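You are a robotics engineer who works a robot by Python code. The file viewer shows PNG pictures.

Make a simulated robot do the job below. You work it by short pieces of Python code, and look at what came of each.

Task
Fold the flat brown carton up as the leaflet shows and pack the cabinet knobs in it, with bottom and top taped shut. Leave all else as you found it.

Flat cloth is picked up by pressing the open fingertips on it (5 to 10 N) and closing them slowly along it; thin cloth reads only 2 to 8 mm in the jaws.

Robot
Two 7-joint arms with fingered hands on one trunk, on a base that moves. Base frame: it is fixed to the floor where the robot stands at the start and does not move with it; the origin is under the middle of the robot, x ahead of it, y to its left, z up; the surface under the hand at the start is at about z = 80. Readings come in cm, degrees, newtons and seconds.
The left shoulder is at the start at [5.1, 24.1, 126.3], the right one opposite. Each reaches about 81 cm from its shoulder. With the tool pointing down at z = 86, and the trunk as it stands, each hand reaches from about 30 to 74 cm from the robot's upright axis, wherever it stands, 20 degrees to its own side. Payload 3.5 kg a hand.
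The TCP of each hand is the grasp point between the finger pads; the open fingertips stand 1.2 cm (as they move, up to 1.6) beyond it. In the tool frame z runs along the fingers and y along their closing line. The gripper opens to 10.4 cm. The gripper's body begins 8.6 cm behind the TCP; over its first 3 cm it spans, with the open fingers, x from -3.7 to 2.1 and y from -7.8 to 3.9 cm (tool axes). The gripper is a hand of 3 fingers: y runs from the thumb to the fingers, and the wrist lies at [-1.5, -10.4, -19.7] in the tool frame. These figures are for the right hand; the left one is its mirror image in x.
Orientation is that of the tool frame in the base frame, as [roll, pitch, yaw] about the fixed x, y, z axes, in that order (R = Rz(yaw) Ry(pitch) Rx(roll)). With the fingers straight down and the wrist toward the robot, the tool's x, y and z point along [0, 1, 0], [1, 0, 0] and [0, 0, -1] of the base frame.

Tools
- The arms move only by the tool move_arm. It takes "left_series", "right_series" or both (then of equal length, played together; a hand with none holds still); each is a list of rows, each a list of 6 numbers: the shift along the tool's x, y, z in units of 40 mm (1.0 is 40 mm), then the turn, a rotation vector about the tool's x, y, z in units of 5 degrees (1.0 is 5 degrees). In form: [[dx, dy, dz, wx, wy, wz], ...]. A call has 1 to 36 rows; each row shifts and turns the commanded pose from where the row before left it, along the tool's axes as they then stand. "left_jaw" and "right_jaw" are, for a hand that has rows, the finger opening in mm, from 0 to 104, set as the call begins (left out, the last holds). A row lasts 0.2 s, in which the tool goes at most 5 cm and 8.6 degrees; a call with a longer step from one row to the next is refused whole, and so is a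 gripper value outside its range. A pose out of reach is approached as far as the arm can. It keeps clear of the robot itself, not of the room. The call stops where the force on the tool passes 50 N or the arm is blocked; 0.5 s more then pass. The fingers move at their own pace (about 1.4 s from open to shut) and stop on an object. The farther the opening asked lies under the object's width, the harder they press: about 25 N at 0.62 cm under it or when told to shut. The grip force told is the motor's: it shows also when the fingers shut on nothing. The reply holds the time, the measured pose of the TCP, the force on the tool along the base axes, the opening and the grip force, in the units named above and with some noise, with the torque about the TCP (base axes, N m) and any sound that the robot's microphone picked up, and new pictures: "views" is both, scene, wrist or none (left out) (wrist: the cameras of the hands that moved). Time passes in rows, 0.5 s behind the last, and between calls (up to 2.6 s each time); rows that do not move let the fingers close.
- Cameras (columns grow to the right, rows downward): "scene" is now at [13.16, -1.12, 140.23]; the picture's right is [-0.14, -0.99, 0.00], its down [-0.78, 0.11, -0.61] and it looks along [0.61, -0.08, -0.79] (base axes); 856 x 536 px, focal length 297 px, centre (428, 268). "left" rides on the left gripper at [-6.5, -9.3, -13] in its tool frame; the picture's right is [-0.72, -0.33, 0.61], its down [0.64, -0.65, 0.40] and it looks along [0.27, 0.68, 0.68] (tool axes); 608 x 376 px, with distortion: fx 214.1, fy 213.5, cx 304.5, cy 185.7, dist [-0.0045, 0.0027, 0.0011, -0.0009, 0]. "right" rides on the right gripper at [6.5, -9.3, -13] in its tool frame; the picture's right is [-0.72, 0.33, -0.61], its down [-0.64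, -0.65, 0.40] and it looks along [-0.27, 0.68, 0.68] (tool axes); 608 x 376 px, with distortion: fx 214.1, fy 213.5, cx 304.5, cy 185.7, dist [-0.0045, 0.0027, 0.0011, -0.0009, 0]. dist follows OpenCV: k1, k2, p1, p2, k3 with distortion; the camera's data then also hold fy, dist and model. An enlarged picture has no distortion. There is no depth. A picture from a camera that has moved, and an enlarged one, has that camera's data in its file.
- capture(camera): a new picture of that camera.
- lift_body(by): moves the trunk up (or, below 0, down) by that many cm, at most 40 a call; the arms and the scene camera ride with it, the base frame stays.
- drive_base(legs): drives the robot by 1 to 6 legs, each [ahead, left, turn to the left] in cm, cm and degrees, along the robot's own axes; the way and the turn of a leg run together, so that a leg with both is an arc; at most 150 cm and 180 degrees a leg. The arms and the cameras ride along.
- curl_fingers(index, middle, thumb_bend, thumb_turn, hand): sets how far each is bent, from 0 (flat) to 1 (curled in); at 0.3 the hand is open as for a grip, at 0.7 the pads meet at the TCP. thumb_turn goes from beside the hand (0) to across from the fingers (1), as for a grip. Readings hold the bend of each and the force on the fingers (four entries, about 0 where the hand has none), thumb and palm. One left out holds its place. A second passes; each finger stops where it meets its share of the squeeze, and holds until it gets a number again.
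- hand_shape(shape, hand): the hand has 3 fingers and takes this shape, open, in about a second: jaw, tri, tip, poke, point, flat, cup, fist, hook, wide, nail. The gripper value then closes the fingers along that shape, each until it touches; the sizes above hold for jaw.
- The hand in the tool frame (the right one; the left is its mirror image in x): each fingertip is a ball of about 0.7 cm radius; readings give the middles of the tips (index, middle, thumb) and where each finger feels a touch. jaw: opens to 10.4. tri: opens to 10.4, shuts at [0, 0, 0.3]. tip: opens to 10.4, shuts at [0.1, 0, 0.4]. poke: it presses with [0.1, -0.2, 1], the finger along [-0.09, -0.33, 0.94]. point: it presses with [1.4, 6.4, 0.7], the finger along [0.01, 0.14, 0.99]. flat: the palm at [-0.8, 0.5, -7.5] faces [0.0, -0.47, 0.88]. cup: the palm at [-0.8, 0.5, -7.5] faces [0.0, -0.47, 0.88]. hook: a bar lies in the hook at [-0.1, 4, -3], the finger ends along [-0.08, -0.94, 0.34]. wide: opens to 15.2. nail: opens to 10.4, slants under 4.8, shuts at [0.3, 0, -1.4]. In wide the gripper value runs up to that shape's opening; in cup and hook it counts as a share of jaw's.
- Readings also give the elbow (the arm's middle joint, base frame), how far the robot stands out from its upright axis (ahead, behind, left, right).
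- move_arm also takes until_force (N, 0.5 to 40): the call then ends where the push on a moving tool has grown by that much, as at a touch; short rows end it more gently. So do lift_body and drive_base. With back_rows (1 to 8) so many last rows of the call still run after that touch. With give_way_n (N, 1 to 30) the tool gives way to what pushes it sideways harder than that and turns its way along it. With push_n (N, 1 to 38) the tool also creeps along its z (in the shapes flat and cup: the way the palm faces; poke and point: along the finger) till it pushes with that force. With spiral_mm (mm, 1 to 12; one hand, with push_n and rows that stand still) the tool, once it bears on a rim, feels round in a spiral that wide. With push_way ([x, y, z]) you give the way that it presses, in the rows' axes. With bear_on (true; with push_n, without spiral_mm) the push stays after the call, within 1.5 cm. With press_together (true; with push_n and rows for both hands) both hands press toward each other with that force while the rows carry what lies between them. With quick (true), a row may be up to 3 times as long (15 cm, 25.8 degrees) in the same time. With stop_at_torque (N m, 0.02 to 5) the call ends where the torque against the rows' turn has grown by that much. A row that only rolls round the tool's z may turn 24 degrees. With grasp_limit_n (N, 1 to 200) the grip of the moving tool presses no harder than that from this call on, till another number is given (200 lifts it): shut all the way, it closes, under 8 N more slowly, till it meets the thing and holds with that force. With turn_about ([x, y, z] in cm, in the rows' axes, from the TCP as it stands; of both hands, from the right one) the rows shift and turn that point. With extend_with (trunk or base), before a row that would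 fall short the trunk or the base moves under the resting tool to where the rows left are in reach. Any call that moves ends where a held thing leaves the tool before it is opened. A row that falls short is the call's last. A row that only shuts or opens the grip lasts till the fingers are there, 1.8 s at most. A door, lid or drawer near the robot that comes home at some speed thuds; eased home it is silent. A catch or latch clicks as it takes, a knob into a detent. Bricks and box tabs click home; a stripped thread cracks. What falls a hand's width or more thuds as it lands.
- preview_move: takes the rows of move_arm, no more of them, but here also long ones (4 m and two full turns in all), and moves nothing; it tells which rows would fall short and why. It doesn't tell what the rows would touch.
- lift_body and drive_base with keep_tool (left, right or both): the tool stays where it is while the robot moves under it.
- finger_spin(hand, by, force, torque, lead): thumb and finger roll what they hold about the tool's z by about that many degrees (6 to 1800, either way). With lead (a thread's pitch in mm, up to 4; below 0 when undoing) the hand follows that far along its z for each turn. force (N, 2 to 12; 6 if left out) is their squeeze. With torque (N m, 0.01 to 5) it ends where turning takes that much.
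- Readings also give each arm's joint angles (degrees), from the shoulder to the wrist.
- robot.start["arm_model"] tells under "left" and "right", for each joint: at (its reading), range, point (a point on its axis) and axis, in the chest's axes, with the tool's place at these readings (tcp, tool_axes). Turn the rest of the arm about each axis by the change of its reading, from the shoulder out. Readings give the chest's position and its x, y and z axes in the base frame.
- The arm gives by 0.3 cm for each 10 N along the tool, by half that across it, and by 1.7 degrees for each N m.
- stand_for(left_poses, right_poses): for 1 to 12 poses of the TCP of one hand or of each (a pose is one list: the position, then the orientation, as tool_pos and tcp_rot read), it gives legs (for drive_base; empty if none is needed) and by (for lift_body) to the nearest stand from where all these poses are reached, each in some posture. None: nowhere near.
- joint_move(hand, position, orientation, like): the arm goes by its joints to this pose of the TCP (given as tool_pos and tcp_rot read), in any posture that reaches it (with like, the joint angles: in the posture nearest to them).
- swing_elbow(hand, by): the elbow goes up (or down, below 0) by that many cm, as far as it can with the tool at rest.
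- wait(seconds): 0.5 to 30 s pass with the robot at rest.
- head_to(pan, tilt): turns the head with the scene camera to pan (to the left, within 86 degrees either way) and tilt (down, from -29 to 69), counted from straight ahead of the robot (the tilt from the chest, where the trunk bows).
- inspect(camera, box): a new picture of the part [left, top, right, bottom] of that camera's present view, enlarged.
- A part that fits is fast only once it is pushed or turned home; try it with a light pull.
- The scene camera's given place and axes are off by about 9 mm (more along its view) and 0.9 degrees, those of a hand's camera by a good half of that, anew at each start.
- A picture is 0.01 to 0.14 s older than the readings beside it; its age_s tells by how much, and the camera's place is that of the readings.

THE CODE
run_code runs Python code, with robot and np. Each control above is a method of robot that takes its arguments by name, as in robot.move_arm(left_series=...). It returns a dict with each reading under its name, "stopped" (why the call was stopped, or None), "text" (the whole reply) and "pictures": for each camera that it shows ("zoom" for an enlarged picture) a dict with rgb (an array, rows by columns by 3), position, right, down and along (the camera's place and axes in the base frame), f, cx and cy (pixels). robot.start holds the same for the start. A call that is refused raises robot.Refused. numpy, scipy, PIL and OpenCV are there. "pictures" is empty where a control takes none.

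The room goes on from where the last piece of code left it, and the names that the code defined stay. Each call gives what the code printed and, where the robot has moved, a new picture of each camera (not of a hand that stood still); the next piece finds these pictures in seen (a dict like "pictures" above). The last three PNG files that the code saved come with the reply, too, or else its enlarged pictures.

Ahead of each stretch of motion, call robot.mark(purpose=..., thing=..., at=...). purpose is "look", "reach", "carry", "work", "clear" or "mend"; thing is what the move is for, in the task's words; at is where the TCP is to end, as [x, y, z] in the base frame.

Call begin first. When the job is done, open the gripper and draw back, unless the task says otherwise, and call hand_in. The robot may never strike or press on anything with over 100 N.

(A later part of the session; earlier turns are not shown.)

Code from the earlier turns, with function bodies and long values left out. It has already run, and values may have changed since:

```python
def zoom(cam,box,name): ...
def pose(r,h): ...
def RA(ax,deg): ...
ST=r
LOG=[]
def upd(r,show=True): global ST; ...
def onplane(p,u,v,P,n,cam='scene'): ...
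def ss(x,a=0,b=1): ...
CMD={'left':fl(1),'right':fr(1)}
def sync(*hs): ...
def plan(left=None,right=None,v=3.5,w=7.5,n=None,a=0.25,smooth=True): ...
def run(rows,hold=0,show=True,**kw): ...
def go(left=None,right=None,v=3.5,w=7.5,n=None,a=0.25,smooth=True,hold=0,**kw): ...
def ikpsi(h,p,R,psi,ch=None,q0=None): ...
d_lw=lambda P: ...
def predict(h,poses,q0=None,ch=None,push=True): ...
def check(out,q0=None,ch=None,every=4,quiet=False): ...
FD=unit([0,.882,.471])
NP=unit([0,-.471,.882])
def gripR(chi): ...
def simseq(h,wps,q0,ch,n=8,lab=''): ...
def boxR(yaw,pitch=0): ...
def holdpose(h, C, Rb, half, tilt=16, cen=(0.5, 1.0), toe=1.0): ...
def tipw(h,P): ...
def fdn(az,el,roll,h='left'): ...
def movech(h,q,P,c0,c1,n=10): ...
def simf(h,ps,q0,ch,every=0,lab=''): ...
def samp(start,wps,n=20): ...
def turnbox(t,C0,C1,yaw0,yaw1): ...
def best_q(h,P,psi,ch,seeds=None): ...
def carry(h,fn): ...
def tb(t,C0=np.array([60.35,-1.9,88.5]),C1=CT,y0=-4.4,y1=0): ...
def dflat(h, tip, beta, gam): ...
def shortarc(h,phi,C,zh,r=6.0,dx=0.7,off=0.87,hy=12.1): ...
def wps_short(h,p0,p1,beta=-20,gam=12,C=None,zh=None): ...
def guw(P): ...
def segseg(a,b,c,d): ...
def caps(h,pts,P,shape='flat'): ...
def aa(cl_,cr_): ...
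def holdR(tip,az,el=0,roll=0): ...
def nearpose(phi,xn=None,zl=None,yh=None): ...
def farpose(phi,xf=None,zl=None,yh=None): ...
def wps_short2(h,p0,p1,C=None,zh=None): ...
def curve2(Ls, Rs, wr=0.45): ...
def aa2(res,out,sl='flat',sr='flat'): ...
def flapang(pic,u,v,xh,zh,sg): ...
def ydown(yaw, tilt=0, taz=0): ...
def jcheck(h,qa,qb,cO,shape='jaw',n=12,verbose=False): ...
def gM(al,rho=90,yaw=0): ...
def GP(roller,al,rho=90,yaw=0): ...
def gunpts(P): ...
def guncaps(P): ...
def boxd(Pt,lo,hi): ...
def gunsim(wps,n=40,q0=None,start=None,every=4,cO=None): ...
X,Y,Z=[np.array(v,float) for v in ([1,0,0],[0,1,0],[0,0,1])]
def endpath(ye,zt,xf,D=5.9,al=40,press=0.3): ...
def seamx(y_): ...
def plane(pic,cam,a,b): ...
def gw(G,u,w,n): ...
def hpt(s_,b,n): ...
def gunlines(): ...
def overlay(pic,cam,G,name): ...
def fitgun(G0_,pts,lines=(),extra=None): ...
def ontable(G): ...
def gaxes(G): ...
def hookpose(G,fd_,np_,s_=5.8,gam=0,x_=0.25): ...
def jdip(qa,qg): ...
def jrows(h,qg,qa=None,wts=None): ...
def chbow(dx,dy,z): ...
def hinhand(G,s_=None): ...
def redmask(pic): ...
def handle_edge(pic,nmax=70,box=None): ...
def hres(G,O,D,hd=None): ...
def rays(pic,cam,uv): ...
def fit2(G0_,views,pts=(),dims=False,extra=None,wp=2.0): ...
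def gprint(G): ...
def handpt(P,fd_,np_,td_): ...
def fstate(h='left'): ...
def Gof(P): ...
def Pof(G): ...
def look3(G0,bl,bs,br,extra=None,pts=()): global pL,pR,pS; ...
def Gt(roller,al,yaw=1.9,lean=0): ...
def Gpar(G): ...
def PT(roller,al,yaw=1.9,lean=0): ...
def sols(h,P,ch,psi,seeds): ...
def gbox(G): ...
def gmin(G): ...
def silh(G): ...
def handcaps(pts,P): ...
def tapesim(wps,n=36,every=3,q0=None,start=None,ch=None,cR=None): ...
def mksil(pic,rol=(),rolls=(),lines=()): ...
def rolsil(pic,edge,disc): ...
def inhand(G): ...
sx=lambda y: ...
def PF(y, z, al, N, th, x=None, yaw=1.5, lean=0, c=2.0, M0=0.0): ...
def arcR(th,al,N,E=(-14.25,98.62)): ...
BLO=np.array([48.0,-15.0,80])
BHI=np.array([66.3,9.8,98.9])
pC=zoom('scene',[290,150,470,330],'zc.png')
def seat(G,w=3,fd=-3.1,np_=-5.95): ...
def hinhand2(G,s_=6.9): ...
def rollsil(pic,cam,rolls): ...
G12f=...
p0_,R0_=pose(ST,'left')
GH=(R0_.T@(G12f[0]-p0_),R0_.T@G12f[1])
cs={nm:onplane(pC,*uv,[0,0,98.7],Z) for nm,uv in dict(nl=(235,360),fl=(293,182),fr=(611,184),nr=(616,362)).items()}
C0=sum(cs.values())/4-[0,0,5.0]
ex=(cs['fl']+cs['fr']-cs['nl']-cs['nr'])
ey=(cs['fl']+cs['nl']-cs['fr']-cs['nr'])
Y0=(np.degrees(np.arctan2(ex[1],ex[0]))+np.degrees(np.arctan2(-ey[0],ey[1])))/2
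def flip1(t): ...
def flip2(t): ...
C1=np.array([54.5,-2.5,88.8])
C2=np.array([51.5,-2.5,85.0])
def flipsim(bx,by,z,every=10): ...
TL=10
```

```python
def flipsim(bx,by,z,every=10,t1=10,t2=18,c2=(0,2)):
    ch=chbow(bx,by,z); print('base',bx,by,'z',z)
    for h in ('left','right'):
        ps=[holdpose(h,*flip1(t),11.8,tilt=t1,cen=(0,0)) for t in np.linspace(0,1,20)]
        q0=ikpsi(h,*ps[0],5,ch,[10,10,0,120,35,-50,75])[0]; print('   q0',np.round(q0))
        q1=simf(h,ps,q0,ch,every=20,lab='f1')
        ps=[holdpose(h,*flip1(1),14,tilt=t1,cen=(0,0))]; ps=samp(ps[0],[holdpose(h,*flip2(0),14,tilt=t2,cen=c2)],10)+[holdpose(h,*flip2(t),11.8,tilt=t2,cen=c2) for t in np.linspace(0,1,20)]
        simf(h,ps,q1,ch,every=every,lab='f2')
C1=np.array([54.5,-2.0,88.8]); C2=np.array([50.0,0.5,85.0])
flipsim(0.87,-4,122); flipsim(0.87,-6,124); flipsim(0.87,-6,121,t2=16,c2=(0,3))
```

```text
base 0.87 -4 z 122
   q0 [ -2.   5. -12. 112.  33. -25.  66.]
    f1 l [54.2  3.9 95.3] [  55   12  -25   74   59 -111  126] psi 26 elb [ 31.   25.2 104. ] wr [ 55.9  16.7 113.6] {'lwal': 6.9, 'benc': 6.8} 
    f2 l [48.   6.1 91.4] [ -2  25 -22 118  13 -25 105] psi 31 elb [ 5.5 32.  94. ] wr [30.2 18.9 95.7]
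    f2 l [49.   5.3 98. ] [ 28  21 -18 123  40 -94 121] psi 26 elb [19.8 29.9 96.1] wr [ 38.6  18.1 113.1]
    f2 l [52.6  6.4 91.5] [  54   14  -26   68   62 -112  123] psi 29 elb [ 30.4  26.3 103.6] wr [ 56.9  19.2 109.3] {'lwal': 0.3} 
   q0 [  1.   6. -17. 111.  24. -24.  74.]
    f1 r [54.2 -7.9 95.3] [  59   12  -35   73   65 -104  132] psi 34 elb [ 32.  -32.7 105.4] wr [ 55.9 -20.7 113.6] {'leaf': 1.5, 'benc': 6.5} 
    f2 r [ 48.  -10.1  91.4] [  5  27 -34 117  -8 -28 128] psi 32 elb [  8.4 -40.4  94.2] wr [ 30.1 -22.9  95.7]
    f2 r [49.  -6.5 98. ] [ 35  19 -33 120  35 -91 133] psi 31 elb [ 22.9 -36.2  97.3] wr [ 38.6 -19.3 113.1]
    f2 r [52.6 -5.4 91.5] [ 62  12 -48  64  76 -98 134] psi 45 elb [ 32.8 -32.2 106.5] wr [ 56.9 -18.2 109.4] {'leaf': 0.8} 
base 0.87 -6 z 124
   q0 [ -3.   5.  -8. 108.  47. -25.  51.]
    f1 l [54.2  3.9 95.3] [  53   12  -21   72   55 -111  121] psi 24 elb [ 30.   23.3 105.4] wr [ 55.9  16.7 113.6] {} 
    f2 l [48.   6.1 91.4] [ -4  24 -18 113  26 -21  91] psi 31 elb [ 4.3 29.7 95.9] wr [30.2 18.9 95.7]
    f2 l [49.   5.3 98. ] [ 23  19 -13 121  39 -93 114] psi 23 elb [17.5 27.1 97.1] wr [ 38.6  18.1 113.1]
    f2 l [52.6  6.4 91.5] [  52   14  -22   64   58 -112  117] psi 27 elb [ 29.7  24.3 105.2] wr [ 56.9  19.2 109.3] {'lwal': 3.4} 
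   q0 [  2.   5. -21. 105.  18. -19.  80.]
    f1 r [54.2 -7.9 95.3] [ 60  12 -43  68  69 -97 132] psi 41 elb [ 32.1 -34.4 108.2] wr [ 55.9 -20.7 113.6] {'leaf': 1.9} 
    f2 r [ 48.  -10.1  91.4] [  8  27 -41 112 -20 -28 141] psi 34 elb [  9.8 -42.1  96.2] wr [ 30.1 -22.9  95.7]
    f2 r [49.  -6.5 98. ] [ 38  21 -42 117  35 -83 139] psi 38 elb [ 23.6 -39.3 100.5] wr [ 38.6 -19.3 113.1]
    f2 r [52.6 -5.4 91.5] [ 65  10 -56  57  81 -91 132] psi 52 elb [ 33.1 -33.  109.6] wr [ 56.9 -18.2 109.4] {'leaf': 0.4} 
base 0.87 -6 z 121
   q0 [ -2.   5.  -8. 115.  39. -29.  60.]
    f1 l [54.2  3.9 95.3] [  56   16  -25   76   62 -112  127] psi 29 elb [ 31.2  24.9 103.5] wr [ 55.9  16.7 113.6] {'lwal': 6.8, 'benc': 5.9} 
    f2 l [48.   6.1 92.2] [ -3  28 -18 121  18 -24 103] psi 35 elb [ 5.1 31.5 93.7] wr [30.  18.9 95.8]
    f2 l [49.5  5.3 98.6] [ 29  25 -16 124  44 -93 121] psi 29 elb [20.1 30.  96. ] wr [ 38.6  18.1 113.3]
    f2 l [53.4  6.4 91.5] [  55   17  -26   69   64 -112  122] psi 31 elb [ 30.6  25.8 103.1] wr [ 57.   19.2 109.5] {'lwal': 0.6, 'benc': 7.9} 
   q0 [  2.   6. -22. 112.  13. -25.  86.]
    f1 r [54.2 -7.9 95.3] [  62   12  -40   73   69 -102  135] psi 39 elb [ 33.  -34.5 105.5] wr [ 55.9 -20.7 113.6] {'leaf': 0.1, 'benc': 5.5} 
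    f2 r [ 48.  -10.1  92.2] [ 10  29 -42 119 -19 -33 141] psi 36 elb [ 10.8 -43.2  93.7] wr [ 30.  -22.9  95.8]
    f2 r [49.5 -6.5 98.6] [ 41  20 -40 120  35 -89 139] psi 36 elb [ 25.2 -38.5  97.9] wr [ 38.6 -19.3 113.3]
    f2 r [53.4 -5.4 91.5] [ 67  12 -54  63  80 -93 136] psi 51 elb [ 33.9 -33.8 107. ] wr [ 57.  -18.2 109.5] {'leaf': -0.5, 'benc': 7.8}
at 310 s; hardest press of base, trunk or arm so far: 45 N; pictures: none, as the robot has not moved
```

```python
RP=np.array([72.0,1.5,81.22]); YP=8
GHn=GH
def handat(G,anp=None):
    # hand pose for gun pose G; anp: in-hand tilt (a.np) if other than the present
    P=Pof(G)
    if anp is None: return P
    a_,b_,n_=gaxes(G); cur=np.degrees(np.arcsin(NP@P[1].T@a_)); c_=gw(G,*hpt(7,0,2.8)); Rr=RA(n_,-(np.degrees(np.arcsin(anp))-cur))
    P2=(c_+Rr@(P[0]-c_),Rr@P[1]); return P2
Gs=Gt(RP,135.1,YP); Pst=handat(Gs,0.0); print(NP@Pst[1].T@gaxes(Gs)[0]); gprint(Gs)
def parkpath(): return [handat(Gt(RP,a,YP),np.interp(a,[100,135.1],[-0.11,0.0])) for a in (100,107,114,121,128,135.1)]
for by in (-4,-12):
    ch=chbow(0.87,by,122); P0=(CMD['left'][0]-[0,0,6.3],CMD['left'][1])
    q0=ikpsi('left',*P0,10,ch)[0]; print(np.round(q0))
    pp=parkpath(); a_=gaxes(Gs)[0]
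    q1=simseq('left',[P0,(pp[0][0]+[0,0,3],pp[0][1])]+pp+[(pp[-1][0]+a_*9.5,pp[-1][1])],q0,ch,n=4)
P=(pp[-1][0]+a_*9.5,pp[-1][1]); print('thumb',P[0]+P[1]@[-10.3,.5,-7.5],'cam',P[0]+P[1]@[-6.5,-10,-14])
print('plate clearance',gbox(Gs),gbox(Gt(RP,100,YP)))
```

```text
-0.00028317305262640796
a [-0.09  0.65  0.76] n [0.99 0.14 0.  ] {'roller': [72.0, 1.5, 81.2], 'roll0': [67.9, 12.4, 85.4], 'roll1': [72.9, 13.1, 85.4], 'hbase': [69.9, 14.7, 91.9], 'hend': [68.8, 23.1, 101.6], 'plateB': [67.2, 14.0, 93.8], 'plateT': [68.6, 3.9, 79.5]}
[ 57.  -2. -15.  77.   5. -37.  89.]
   l [ 75.4   1.4 107.7] [ 46  -3 -17  67 -11 -13 108] psi 10 elb [ 28.4  17.9 100.4] wr [ 54.8   9.9 105. ] 
   l [ 75.4   1.4 104.7] [ 46  -2 -19  62 -26  -8 123] psi 11 elb [ 28.1  17.9 100.1] wr [ 54.8   9.9 102. ] 
   l [ 75.    4.3 104.8] [ 43  -1 -15  62 -27  -2 130] psi 8 elb [27.3 18.6 99.3] wr [ 54.5  12.3 100.5] 
   l [ 74.6   7.2 104.4] [ 42  -1 -10  61 -24   4 132] psi 5 elb [26.6 18.8 98.7] wr [54.2 14.4 98.6] 
   l [ 74.2  10.  103.7] [ 40  -1  -6  59 -21  10 135] psi 3 elb [26.1 19.  98.3] wr [53.9 16.3 96.6] 
   l [ 73.8  12.7 102.7] [ 40   2  -8  54  -2  17 127] psi 7 elb [26.1 20.5 98.3] wr [53.7 18.  94.3] 
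   l [ 73.4  15.3 101.3] [ 42   6 -15  48  17  25 124] psi 16 elb [26.6 22.2 98.7] wr [53.5 19.3 91.8] 
   l [ 72.5  21.5 108.5] [ 39  16 -15  68  29  10 120] psi 24 elb [24.8 27.9 98.5] wr [52.7 25.4 99. ] 
   clear {'lwall': 4.7, 'leaf': 41.8, 'bwall': 16.5, 'bench': 5.6} maxerr 0.0 0.0
[ 55.   5.  -9.  80.  20. -38.  77.]
   l [ 75.4   1.4 107.7] [ 45   9 -17  70  15 -12  91] psi 18 elb [ 27.9  15.7 100.1] wr [ 54.8   9.9 105. ] 
   l [ 75.4   1.4 104.7] [ 45  10 -21  66   6  -7 102] psi 22 elb [27.6 16.1 99.9] wr [ 54.8   9.9 102. ] 
   l [ 75.    4.3 104.8] [ 44  12 -20  65  11  -1 106] psi 24 elb [27.  17.4 99.6] wr [ 54.5  12.3 100.5] 
   l [ 74.6   7.2 104.4] [ 43  14 -20  62  15   6 111] psi 26 elb [26.5 18.5 99.5] wr [54.2 14.4 98.6] 
   l [ 74.2  10.  103.7] [ 42  16 -21  58  19  13 117] psi 28 elb [26.3 19.4 99.6] wr [53.9 16.3 96.6] 
   l [ 73.8  12.7 102.7] [ 43  17 -23  53  23  20 123] psi 31 elb [26.3 19.9 99.8] wr [53.7 18.  94.3] 
   l [ 73.4  15.3 101.3] [ 44  17 -24  45  25  29 131] psi 34 elb [ 26.8  19.8 100.2] wr [53.5 19.3 91.8] 
   l [ 72.5  21.5 108.5] [ 42  29 -22  62  28  16 135] psi 40 elb [ 24.8  25.6 101.3] wr [52.7 25.4 99. ] 
   clear {'lwall': 6.5, 'leaf': 41.8, 'bwall': 16.5, 'bench': 5.6} maxerr 0.0 0.0
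thumb [ 66.71  32.32 111.81] cam [ 55.21  27.61 108.27]
plate clearance 1.5270591376914422 1.5038341010531842
at 310 s; hardest press of base, trunk or arm so far: 45 N; pictures: none, as the robot has not moved
```

```python
def capbox(cs,lo=None,hi=None):
    lo=BLO if lo is None else lo; hi=BHI if hi is None else hi
    return min((round(float(min(boxd(c[1]+(c[2]-c[1])*t,lo,hi) for t in np.linspace(0,1,7))-c[3]),1),c[0]) for c in cs)
BLO=np.array([48.5,-14.8,80]); BHI=np.array([66.1,9.8,98.8])
RP=np.array([72.2,4.0,81.22]); YP=8; Gs=Gt(RP,135.1,YP); a_=gaxes(Gs)[0]
def parkpath(): return [handat(Gt(RP,a,YP),np.interp(a,[115,135.1],[-0.11,0.02])) for a in (115,120,125,130,135.1)]
pp=parkpath(); ch=chbow(0.87,-4,122); P0=(CMD['left'][0]-[0,0,6.3],CMD['left'][1])
wps=[Pof(Gt([72.2,6.5,89],108,YP)),(pp[0][0]+[0,0,1.5],pp[0][1])]+pp+[(pp[-1][0]+a_*8.5,pp[-1][1])]
ps=samp(P0,wps,30); q0=ikpsi('left',*P0,10,ch)[0]
for P,x in zip(ps,predict('left',ps,q0,ch,push=False)):
    print(np.round(P[0],1),np.round(x[0]).astype(int),'elb',np.round(x[3][3]),'wr',np.round(x[3][5],1),capbox(handcaps(x[3],P)[:9]))
```

```text
[ 75.5   3.8 118.6] [ 55   0 -14  78   7 -35  89] elb [ 31.  19. 104.] wr [ 55.   12.6 117.4] (10.1, 'fore')
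[ 75.5   5.1 117.9] [ 54   1 -14  78   9 -33  89] elb [ 31.  20. 103.] wr [ 54.9  13.8 116.2] (9.9, 'fore')
[ 75.4   6.3 117.1] [ 52   2 -13  78  11 -30  89] elb [ 30.  21. 103.] wr [ 54.9  15.  115. ] (9.9, 'fore')
[ 75.4   7.4 116.2] [ 51   4 -13  78  13 -28  89] elb [ 30.  21. 102.] wr [ 54.8  15.9 113.7] (9.5, 'fore')
[ 75.3   8.3 115.3] [ 49   5 -13  78  14 -25  89] elb [ 29.  22. 102.] wr [ 54.8  16.7 112.4] (9.2, 'fore')
[ 75.2   9.  114.3] [ 48   5 -12  77  16 -22  89] elb [ 29.  22. 101.] wr [ 54.7  17.3 111. ] (8.8, 'fore')
[ 75.2   9.5 113.3] [ 47   6 -12  76  17 -19  90] elb [ 29.  22. 101.] wr [ 54.7  17.7 109.6] (8.3, 'fore')
[ 75.1   9.7 112.2] [ 46   6 -12  75  18 -16  90] elb [ 28.  22. 100.] wr [ 54.6  17.8 108.1] (7.6, 'fore')
[ 75.    9.8 111.1] [ 45   6 -13  73  19 -13  90] elb [ 28.  22. 100.] wr [ 54.6  17.7 106.7] (6.6, 'wr')
[ 74.9   9.9 109.8] [ 44   6 -13  72  20 -10  91] elb [ 27.  22. 100.] wr [ 54.5  17.7 105.2] (5.5, 'wr')
[ 74.8   9.9 108.5] [ 43   6 -14  70  21  -7  91] elb [27. 22. 99.] wr [ 54.4  17.6 103.5] (4.6, 'wr')
[ 74.7  10.  107.1] [ 43   6 -15  68  22  -3  92] elb [27. 22. 99.] wr [ 54.4  17.6 101.9] (3.7, 'wr')
[ 74.7  10.  105.7] [ 42   6 -16  65  23   0  93] elb [27. 22. 99.] wr [ 54.3  17.4 100.2] (3.2, 'wr')
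[ 74.7  10.  104.1] [ 42   6 -18  62  24   4  93] elb [27. 23. 99.] wr [54.3 17.4 98.6] (2.6, 'hand')
[ 74.7  10.4 103.9] [ 43   7 -18  60  25   6  95] elb [27. 23. 99.] wr [54.3 17.6 97.9] (2.7, 'hand')
[ 74.5  11.4 103.8] [ 42   8 -19  60  27   8  97] elb [27. 23. 99.] wr [54.2 18.3 97.4] (3.5, 'hand')
[ 74.4  12.3 103.6] [ 42   9 -20  59  28  11 100] elb [27. 24. 99.] wr [54.1 18.9 96.7] (4.1, 'hand')
[ 74.3  13.1 103.4] [ 42  10 -21  58  30  13 102] elb [27. 24. 99.] wr [54.1 19.4 96.1] (4.6, 'hand')
[ 74.2  13.9 103.1] [ 43  11 -22  56  31  15 105] elb [27. 24. 99.] wr [54.  19.8 95.4] (5.2, 'hand')
[ 74.1  14.7 102.9] [ 43  11 -23  55  32  18 107] elb [27. 25. 99.] wr [53.9 20.2 94.7] (5.7, 'hand')
[ 73.9  15.5 102.6] [ 43  12 -24  53  33  20 110] elb [27. 25. 99.] wr [53.9 20.6 94.1] (6.2, 'wr')
[ 73.8  16.2 102.2] [ 43  12 -25  51  33  23 113] elb [27. 25. 99.] wr [53.8 21.  93.3] (6.6, 'wr')
[ 73.7  17.  101.7] [ 44  12 -26  49  34  25 116] elb [ 27.  25. 100.] wr [53.8 21.3 92.5] (6.9, 'wr')
[ 73.6  17.7 101.4] [ 44  12 -27  47  35  28 119] elb [ 27.  25. 100.] wr [53.8 21.6 91.9] (7.2, 'wr')
[ 73.5  18.6 101.5] [ 44  13 -27  47  35  28 120] elb [ 27.  26. 100.] wr [53.7 22.3 91.9] (7.9, 'wr')
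[ 73.4  19.4 102. ] [ 43  14 -26  49  35  27 120] elb [ 27.  26. 100.] wr [53.5 23.2 92.4] (8.8, 'wr')
[ 73.3  20.4 102.9] [ 42  16 -25  52  36  25 120] elb [ 26.  27. 100.] wr [53.4 24.1 93.3] (9.7, 'wr')
[ 73.1  21.3 104.2] [ 42  18 -24  56  36  22 120] elb [26. 28. 99.] wr [53.3 25.1 94.6] (10.7, 'wr')
[ 73.   22.4 105.8] [ 41  19 -22  60  37  18 119] elb [25. 29. 99.] wr [53.1 26.1 96.2] (11.7, 'wr')
[ 72.8  23.4 107.8] [ 40  21 -20  65  38  15 118] elb [ 25.  30. 100.] wr [53.  27.2 98.2] (12.8, 'wr')
at 310 s; hardest press of base, trunk or arm so far: 45 N; pictures: none, as the robot has not moved
```

```python
robot.mark(purpose='carry',thing='tape gun',at=[float(x) for x in pp[-1][0]])
r=robot.lift_body(by=-6.3,keep_tool='right'); upd(r,False); sync()
rows,out=plan(left=[Pof(Gt([72.2,6.5,89],106,YP)),(pp[0][0]+[0,0,0.8],pp[0][1])],v=2.2,w=3.5)
res=check(out,every=3)
r=run(rows,hold=2); fstate('left')
pL=zoom('left',[120,60,380,376],'zl.png'); pS=zoom('scene',[230,120,380,250],'zs.png')
G13=Gof(pose(ST,'left')); overlay(pS,'scene',G13,'zs.png'); overlay(pL,'left',G13,'zl.png')
```

```text
l 2 [ 75.4   5.8 116.8] [ 51   9  -7  79  28 -31  74] psi 11 elb [ 29.9  16.4 102.3] wr [ 54.9  14.5 114.8] 
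l 5 [ 75.2   8.9 112.3] [ 46  15 -12  75  40 -17  74] psi 20 elb [ 27.9  19.5 101. ] wr [ 54.7  17.1 108.6] 
l 8 [ 74.9   9.9 106.9] [ 45  22 -25  67  55   1  76] psi 35 elb [ 26.9  22.1 101.1] wr [ 54.5  17.6 101.9] 
l 10 [ 74.7  10.  104.9] [ 46  24 -33  63  58   9  81] psi 42 elb [ 27.   22.9 101.6] wr [54.3 17.4 99.4] 
left min clearance {'lwall': 9.6, 'leaf': 42.6, 'bwall': 16.5, 'bench': 13.2} max err 0.0 0.0
t 314.9 stopped: None
  L [74.65, 9.96, 104.8] [-16.4, 75.5, -65.6] F [1.0, 0.2, -2.5] M [-0.19, -0.17, -0.01] gap 8.5 grip 19.7 ff [18.7, 7.3, 0.0, 0.0, 5.1, 8.1] 
     q [46.1, 23.3, -32.1, 62.8, 58.5, 8.7, 79.5] elb [26.73, 22.69, 101.47]
  R [43.42, -5.35, 92.89] [153.4, -0.1, 120.0] F [-1.1, -1.1, 7.6] M [0.4, -0.63, 0.0] gap 9.62 grip 0.0 ff [5.6, 3.0, 0.1, 0.0, 0.0, 0.0] 
     q [40.4, 17.2, -71.6, 121.5, -10.3, -71.6, 53.7] elb [24.21, -42.5, 97.48]
  chest [5.14, -11.88, 122.02] [0.9933, 0.0016, -0.1158] out [74.4, 24.0, 41.7, 37.0] base [0.87, -12.29, -0.0]
  >> left_mean force: [0.09, 0.21, -2.12]
  >> left_touch: [[-0.44, -0.6, -5.93], [0.42, -0.97, -6.12], [-4.43, -0.93, -8.21]]
  >> right_mean force: [0.4, 0.15, 7.98]
  >> right_touch: [[1.2, 9.43, -2.08], [-1.12, 10.38, -1.5], -]
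  >> left joints allow a turn about the tool's z of: [30.0, -100.0]
  >> hardest press of base, trunk or arm so far: 45 N
  >> stops so far: 1
bend [0.99, 1.0, 0.33, 0.0] fd [-3.3 -3.9 -3.8] np [-4.7 -4.6 -6.1] x [ -0.58   0.59 -10.37] ff [18.7, 7.3, 0.0, 0.0, 5.1, 8.1]
  touch fd,np,x [[-3.3, -4.9, -0.44], [-3.7, -4.9, 0.42], [-4.7, -6.8, -4.43]]
at 315 s; hardest press of base, trunk or arm so far: 45 N; pictures: scene, left, zs.png, zl.png
```

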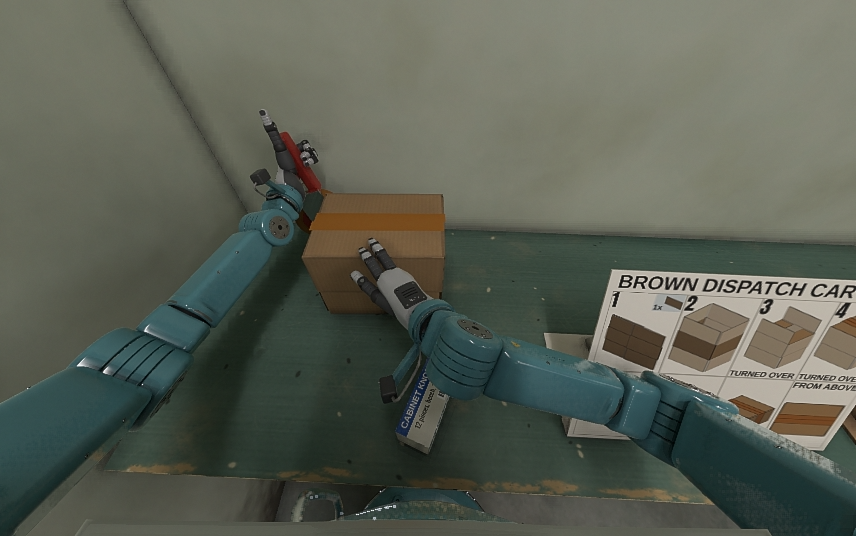

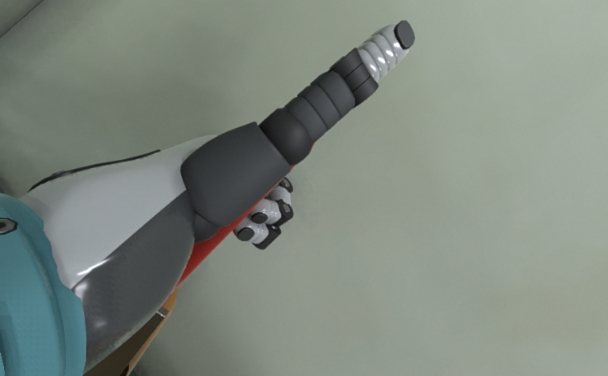

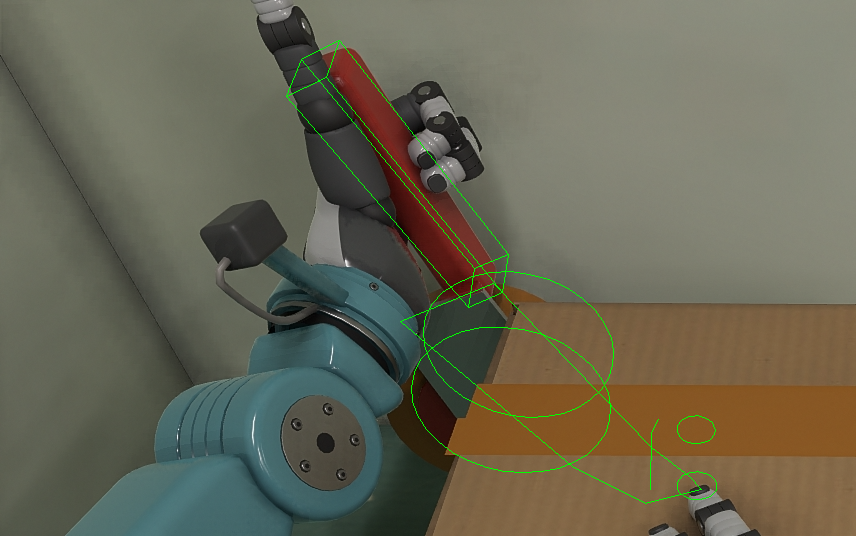

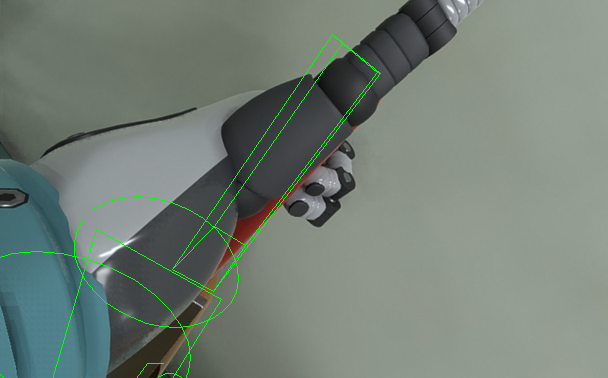

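```python
f1=mksil(pS,rolls=(((388,415),.5),((408,447),.5),((437,466),.5),((515,289),5.5),((542,301),5.5)))
hc_=gw(G13,*hpt(6.9,0,2.8)); Rr=RA(X,7)
G13f=fit2((hc_+Rr@(G13[0]-hc_),Rr@G13[1]),[(pS,'scene',[315,40,500,290])],pts=[(pS,'scene',(482,291),(18.11,.34,0)),(pL,'left',(203,305),(18.11,.34,0))],extra=lambda G:f1(G)+seat(G,1.5,-3.1,-6.1)+[2*(gw(G,0,0,3)[2]-81.25)])
print(Gpar(G13f),np.round(f1(G13f),2)); inhand(G13f); gprint(G13f)
overlay(pS,'scene',G13f,'zs.png')
```

```text
n [70] rms [0.08] dims 
(array([70.11,  5.15, 81.24]), np.float64(111.2), np.float64(6.4), np.float64(3.8)) [ 0.09 -0.03 -0.32  0.   -0.11]
2 [-3.91 -6.09  4.97] 6.4 [-3.27 -6.26  0.62] 12 [-2.46 -6.47 -4.91] a [ 0.15 -0.04 -0.99] b [ 0.08 -1.    0.05] n [0.99 0.08 0.14]
a [0.03 0.29 0.96] n [ 0.99  0.11 -0.07] {'roller': [70.1, 5.2, 81.2], 'roll0': [67.2, 13.6, 89.8], 'roll1': [72.2, 14.1, 89.5], 'hbase': [70.0, 13.1, 96.4], 'hend': [70.4, 16.9, 108.7], 'plateB': [67.5, 11.8, 98.2], 'plateT': [66.7, 8.1, 81.1]}
at 315 s; hardest press of base, trunk or arm so far: 45 N; pictures: zs.png
```

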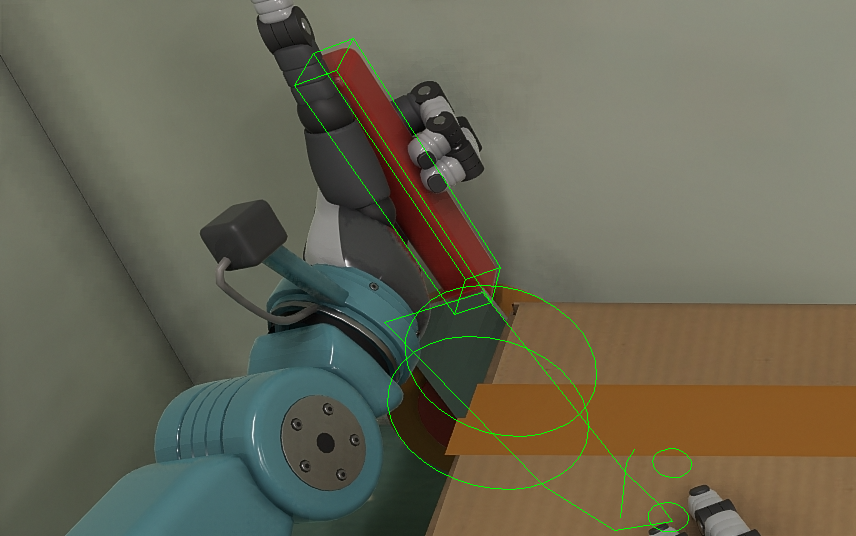

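```python
sync('left'); p0_,R0_=pose(ST,'left'); GH=(R0_.T@(G13f[0]-p0_),R0_.T@G13f[1])
RP=np.array([70.1,4.9,81.22]); YP=3; Gs=Gt(RP,135.1,YP)
pp=[Pof(Gt(RP,111.2+23.6*t,6.4+(YP-6.4)*t,3.8*(1-t))) for t in (.2,.4,.6,.8,1)]
rows,out=plan(left=pp,v=1.4,w=3.5); res=check(out,every=3)
print([capbox(handcaps(x[3],P)[:9]) for x,P in zip(res['left'],out['left'])][::3])
r=run(rows,hold=3); fstate('left')
pL=zoom('left',[120,60,380,376],'zl.png'); pS=zoom('scene',[200,140,350,260],'zs.png')
G14=Gof(pose(ST,'left')); overlay(pS,'scene',G14,'zs.png'); overlay(pL,'left',G14,'zl.png'); print(Gpar(G14))
```

```text
l 2 [ 73.9  12.5 104.1] [ 48  28 -42  59  59  19  94] psi 53 elb [ 26.9  24.7 102.5] wr [53.8 19.3 97.1] 
l 5 [ 73.2  16.1 102.8] [ 51  30 -51  50  57  32 113] psi 62 elb [ 27.4  25.2 103.4] wr [53.5 21.9 93.9] 
l 8 [ 72.8  18.5 101.3] [ 53  27 -56  39  54  42 127] psi 67 elb [ 28.4  23.9 103.7] wr [53.5 23.6 91.3] 
left min clearance {'lwall': 7.2, 'leaf': 49.0, 'bwall': 17.7, 'bench': 5.1} max err 0.0 0.0
[(3.0, 'hand'), (5.3, 'hand'), (8.0, 'hand')]
t 317.4 stopped: None
  L [72.92, 18.5, 101.47] [-22.7, 51.8, -74.2] F [0.5, 0.1, -1.5] M [-0.22, -0.02, -0.01] gap 8.42 grip 18.4 ff [17.7, 7.0, 0.0, 0.0, 3.1, 9.0] 
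     q [53.2, 27.3, -56.0, 38.1, 53.3, 41.3, 128.5] elb [28.35, 23.91, 103.81]
  R [43.45, -5.36, 92.9] [153.2, -0.1, 120.1] F [-0.5, 0.2, 8.8] M [0.38, -0.55, -0.02] gap 9.62 grip 0.1 ff [5.0, 3.8, 0.0, 0.1, 0.0, 0.0] 
     q [40.4, 17.3, -71.6, 121.5, -10.4, -71.5, 53.7] elb [24.21, -42.5, 97.48]
  chest [5.16, -11.87, 122.02] [0.9933, 0.0016, -0.1159] out [72.9, 24.0, 43.2, 37.0] base [0.87, -12.29, -0.0]
  >> left_mean force: [0.06, 0.19, -1.98]
  >> left_touch: [[-0.42, -0.64, -5.88], [0.43, -0.99, -6.12], [-4.22, -0.88, -8.07]]
  >> right_mean force: [-0.05, -0.75, 8.83]
  >> right_touch: [[1.28, 9.36, -1.97], [-1.09, 10.43, -1.56], -]
  >> left joints allow a turn about the tool's z of: [10.0, -30.0]
  >> hardest press of base, trunk or arm so far: 45 N
  >> stops so far: 1
bend [0.99, 1.0, 0.33, 0.0] fd [-3.3 -3.8 -3.7] np [-4.7 -4.7 -6. ] x [ -0.58   0.51 -10.49] ff [17.7, 7.0, 0.0, 0.0, 3.1, 9.0]
  touch fd,np,x [[-3.3, -4.9, -0.42], [-3.8, -4.9, 0.43], [-4.6, -6.7, -4.22]]
(array([70.05,  4.9 , 81.34]), np.float64(134.7), np.float64(2.8), np.float64(0.2))
at 317 s; hardest press of base, trunk or arm so far: 45 N; pictures: scene, left, zs.png, zl.png
```

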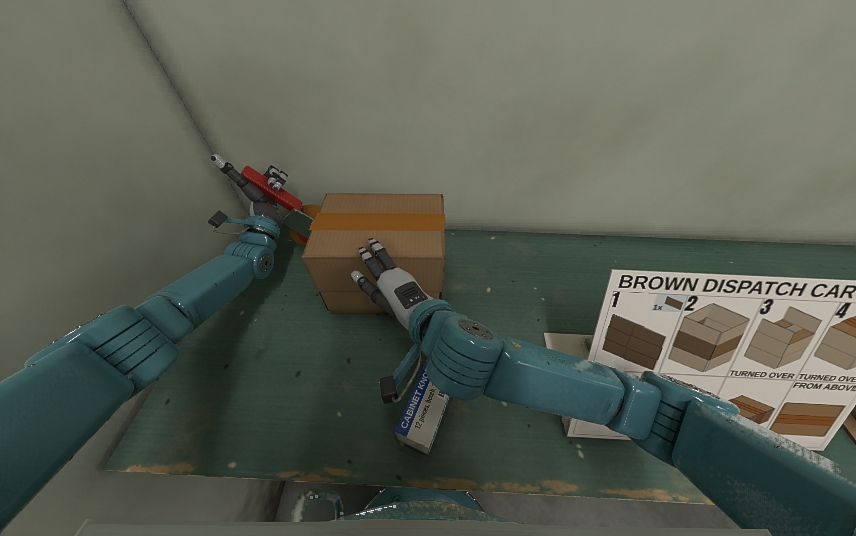

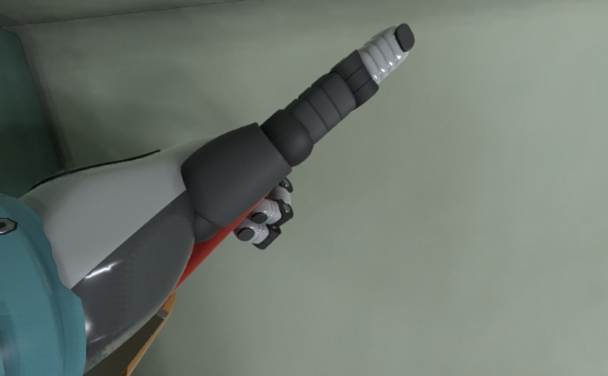

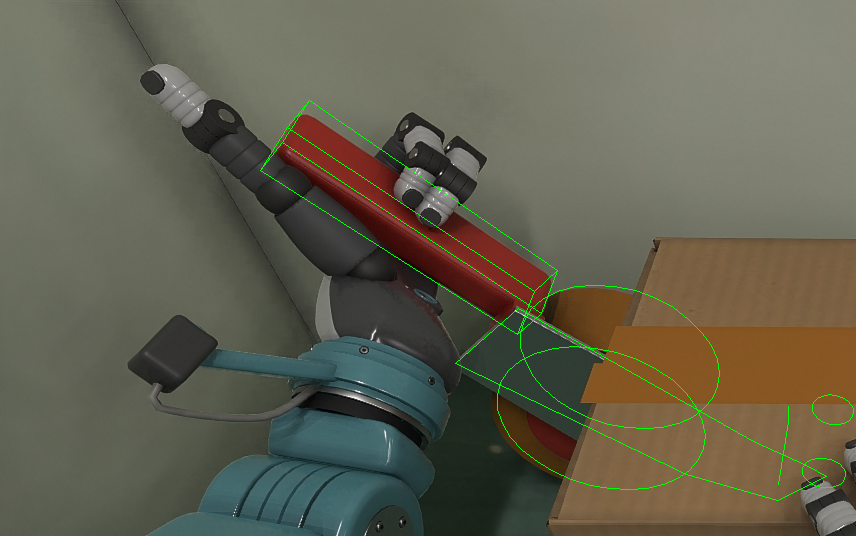

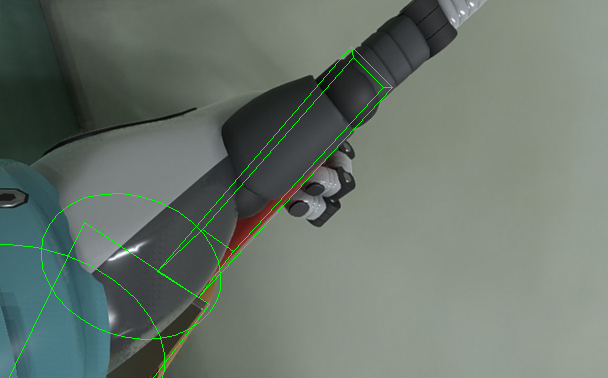

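```python
r=go(left=[Pof(Gt(RP-[0,0,.1],136.6,YP))],v=0.4,w=1.0,hold=3); fstate('left')
```

```text
t 318.7 stopped: None
  L [72.96, 19.18, 101.14] [-23.0, 50.4, -74.6] F [0.2, -0.1, 2.7] M [-0.02, 0.14, -0.03] gap 8.38 grip 18.1 ff [18.3, 8.0, 0.0, 0.1, 2.9, 7.8] 
     q [54.2, 25.9, -57.1, 33.9, 52.4, 43.6, 132.2] elb [28.9, 23.12, 103.81]
  R [43.44, -5.37, 92.91] [153.2, -0.1, 120.1] F [-0.6, -0.2, 8.4] M [0.37, -0.61, -0.02] gap 9.62 grip 0.1 ff [4.8, 4.0, 0.0, 0.0, 0.1, 0.1] 
     q [40.4, 17.2, -71.6, 121.5, -10.4, -71.5, 53.7] elb [24.21, -42.5, 97.48]
  chest [5.07, -11.97, 121.95] [0.9933, 0.0016, -0.1156] out [73.0, 24.0, 43.0, 37.0] base [0.87, -12.29, -0.0]
  >> left_mean force: [0.7, 0.34, 2.79]
  >> left_touch: [[-0.49, -0.68, -5.89], [0.42, -1.05, -6.15], [-4.24, -0.89, -8.16]]
  >> right_mean force: [0.53, -0.31, 9.06]
  >> right_touch: [[1.28, 9.4, -2.0], [-1.03, 10.42, -1.51], -]
  >> left joints allow a turn about the tool's z of: [10.0, -30.0]
  >> hardest press of base, trunk or arm so far: 45 N
  >> stops so far: 1
bend [0.99, 1.0, 0.33, 0.0] fd [-3.3 -3.8 -3.7] np [-4.7 -4.7 -6. ] x [ -0.58   0.51 -10.49] ff [18.3, 8.0, 0.0, 0.1, 2.9, 7.8]
  touch fd,np,x [[-3.4, -4.9, -0.49], [-3.8, -4.9, 0.42], [-4.6, -6.8, -4.24]]
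at 319 s; hardest press of base, trunk or arm so far: 45 N; pictures: scene, left
```

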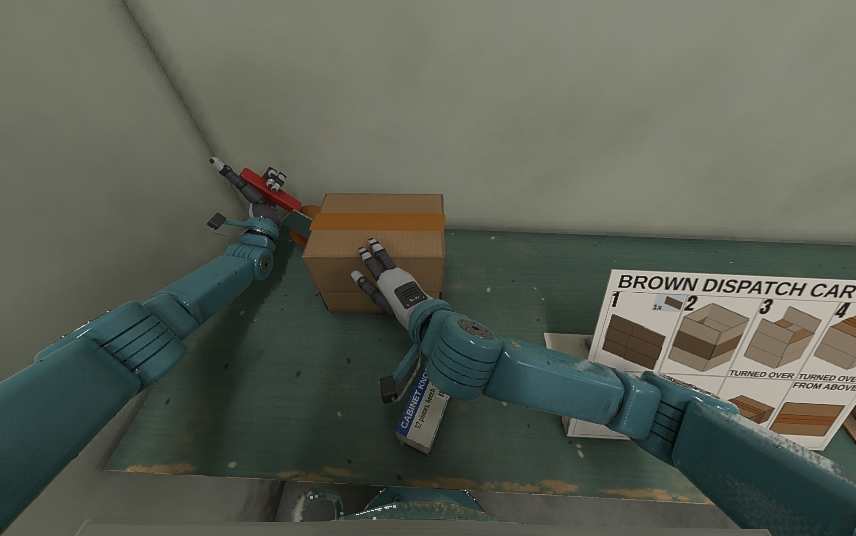

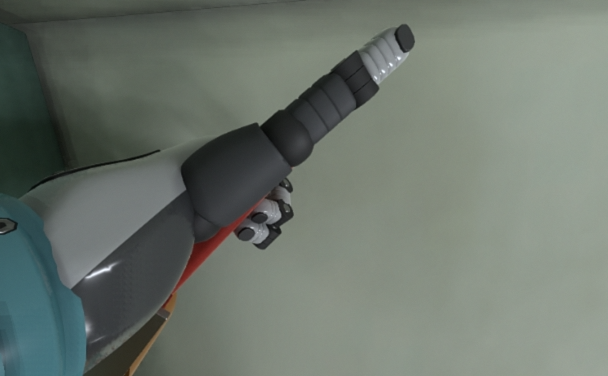

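```python
robot.mark(purpose='clear',thing='tape gun',at=[72.5,24.5,107.5])
r=robot.curl_fingers(hand='left',index=0.68,middle=0.68,thumb_bend=0.25); upd(r); fstate('left')
pL=zoom('left',[120,60,380,376],'zl.png'); pS=zoom('scene',[200,140,350,260],'zs.png')
```

```text
t 320.0 stopped: None
  L [72.94, 19.24, 100.9] [-23.2, 50.1, -74.6] F [-1.2, 0.4, -0.3] M [0.0, 0.0, 0.03] gap 9.77 grip 0.0 ff [0.0, 0.0, 0.0, 0.0, 0.1, 0.0] 
     q [54.0, 25.8, -57.1, 33.6, 52.4, 44.0, 132.4] elb [28.93, 23.04, 103.66]
  R [43.37, -5.34, 92.97] [153.0, 0.0, 120.1] F [-0.8, -0.4, 8.9] M [0.4, -0.58, 0.03] gap 0.0 grip 0.0 ff [5.8, 3.1, 0.1, 0.0, 0.0, 0.0] 
     q [40.4, 17.3, -71.6, 121.5, -10.4, -71.4, 53.7] elb [24.21, -42.5, 97.48]
  chest [5.09, -11.96, 121.94] [0.9933, 0.0017, -0.1157] out [74.9, 24.0, 42.9, 37.0] base [0.87, -12.29, -0.0]
  >> left_mean force: [0.12, 0.08, 0.6]
  >> right_mean force: [-0.04, -0.39, 8.9]
  >> right_touch: [[1.07, 9.41, -2.0], [-1.02, 10.3, -1.59], -]
  >> hardest press of base, trunk or arm so far: 45 N
  >> stops so far: 1
bend [0.89, 0.83, 0.34, 0.02] fd [-2.6 -1.6 -6.5] np [-2.9 -2.2 -5.7] x [ -0.63   1.01 -10.82] ff [0.0, 0.0, 0.0, 0.0, 0.1, 0.0]
at 320 s; hardest press of base, trunk or arm so far: 45 N; pictures: scene, right, left, zl.png, zs.png
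```

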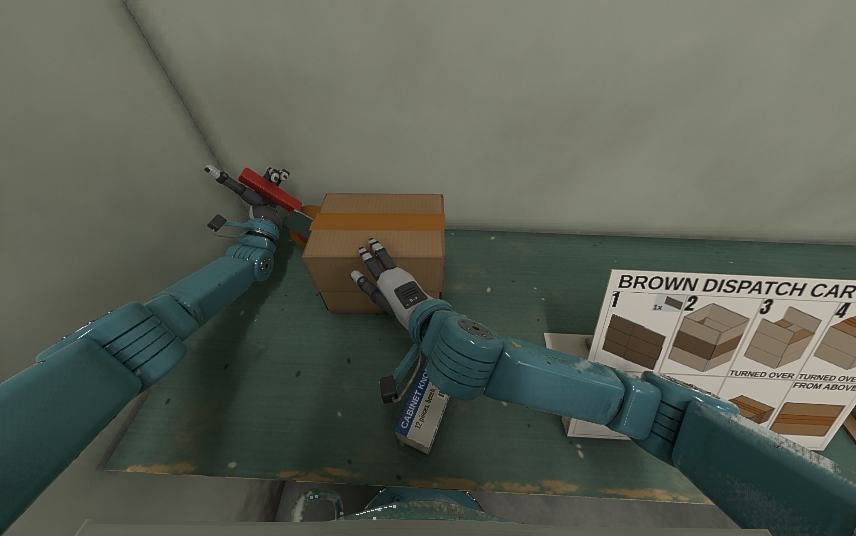

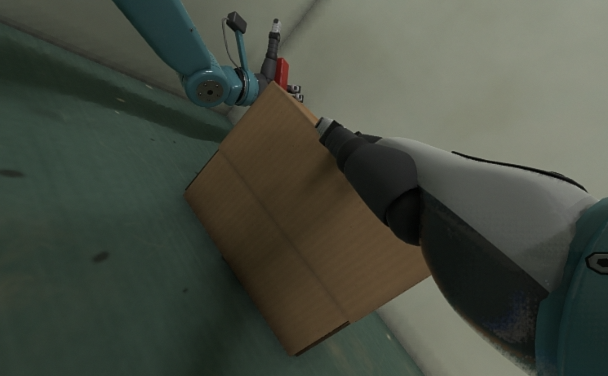

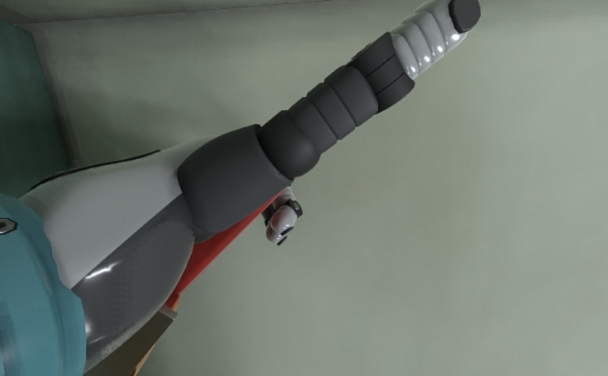

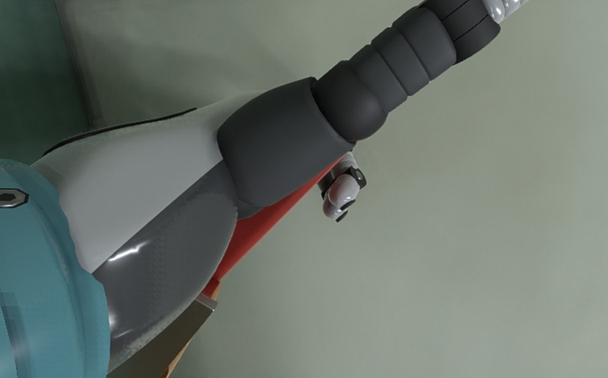

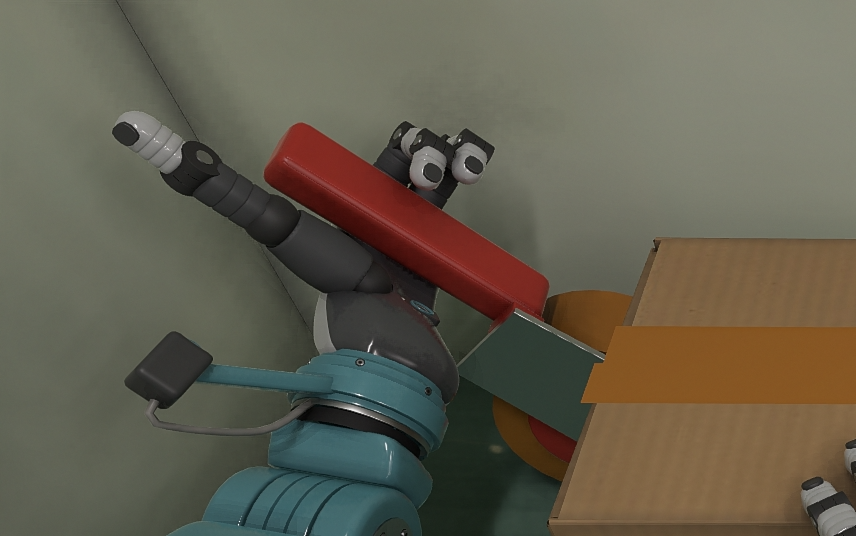

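```python
pR=zoom('right',[240,30,340,120],'zr.png')
f1=mksil(pS,rolls=(((493,400),.5),((505,440),.5),((535,468),.5),((590,290),5.5),((555,296),5.5)))
stand=lambda G:[3*(gw(G,0,0,3)[2]-81.22),3*(gw(G,11,5.05,3)[2]-85.4),30*G[1][2,2]]
GS=fit2(Gs,[(pS,'scene',[255,110,560,330]),(pR,'right',None)],pts=[(pS,'scene',(516,310),(18.11,.34,0)),(pL,'left',(213,309),(18.11,.34,0))],extra=lambda G:f1(G)+stand(G))
print(Gpar(GS),np.round(f1(GS),2)); inhand(GS); gprint(GS); overlay(pS,'scene',GS,'zs.png')
sync(); a_,b_,n_=gaxes(GS); P0=CMD['left']; npw=P0[1]@NP; fdw=P0[1]@FD
S1=(P0[0]+a_*3-npw*0.5,P0[1]); S2=(P0[0]+a_*8.3-npw*0.5,P0[1])
print('thumb',S2[0]+S2[1]@np.array(ST['left_fingertips'][2]),d_lw(S2[0]+S2[1]@np.array(ST['left_fingertips'][2])),'cam',d_lw(S2[0]+S2[1]@[-6.5,-10.5,-14.5]))
```

```text
n [70, 70] rms [0.18, 0.02] dims 
(array([70.41,  5.03, 81.23]), np.float64(135.7), np.float64(4.5), np.float64(0.4)) [ 0.19  0.17  0.13 -0.06  0.  ]
2 [-4.03 -5.79  4.88] 6.4 [-3.47 -5.91  0.52] 12 [-2.75 -6.05 -5.03] a [ 0.13 -0.03 -0.99] b [ 0.05 -1.    0.03] n [0.99 0.06 0.13]
a [-0.05  0.66  0.75] n [ 1.    0.08 -0.01] {'roller': [70.4, 5.0, 81.2], 'roll0': [67.0, 16.2, 85.3], 'roll1': [72.0, 16.6, 85.3], 'hbase': [69.2, 18.5, 91.7], 'hend': [68.6, 27.0, 101.4], 'plateB': [66.5, 18.0, 93.7], 'plateT': [67.2, 7.6, 79.5]}
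thumb [ 63.64  34.81 111.12] 2.854802355532051 cam 6.231796866720085
at 320 s; hardest press of base, trunk or arm so far: 45 N; pictures: zr.png, zs.png
```

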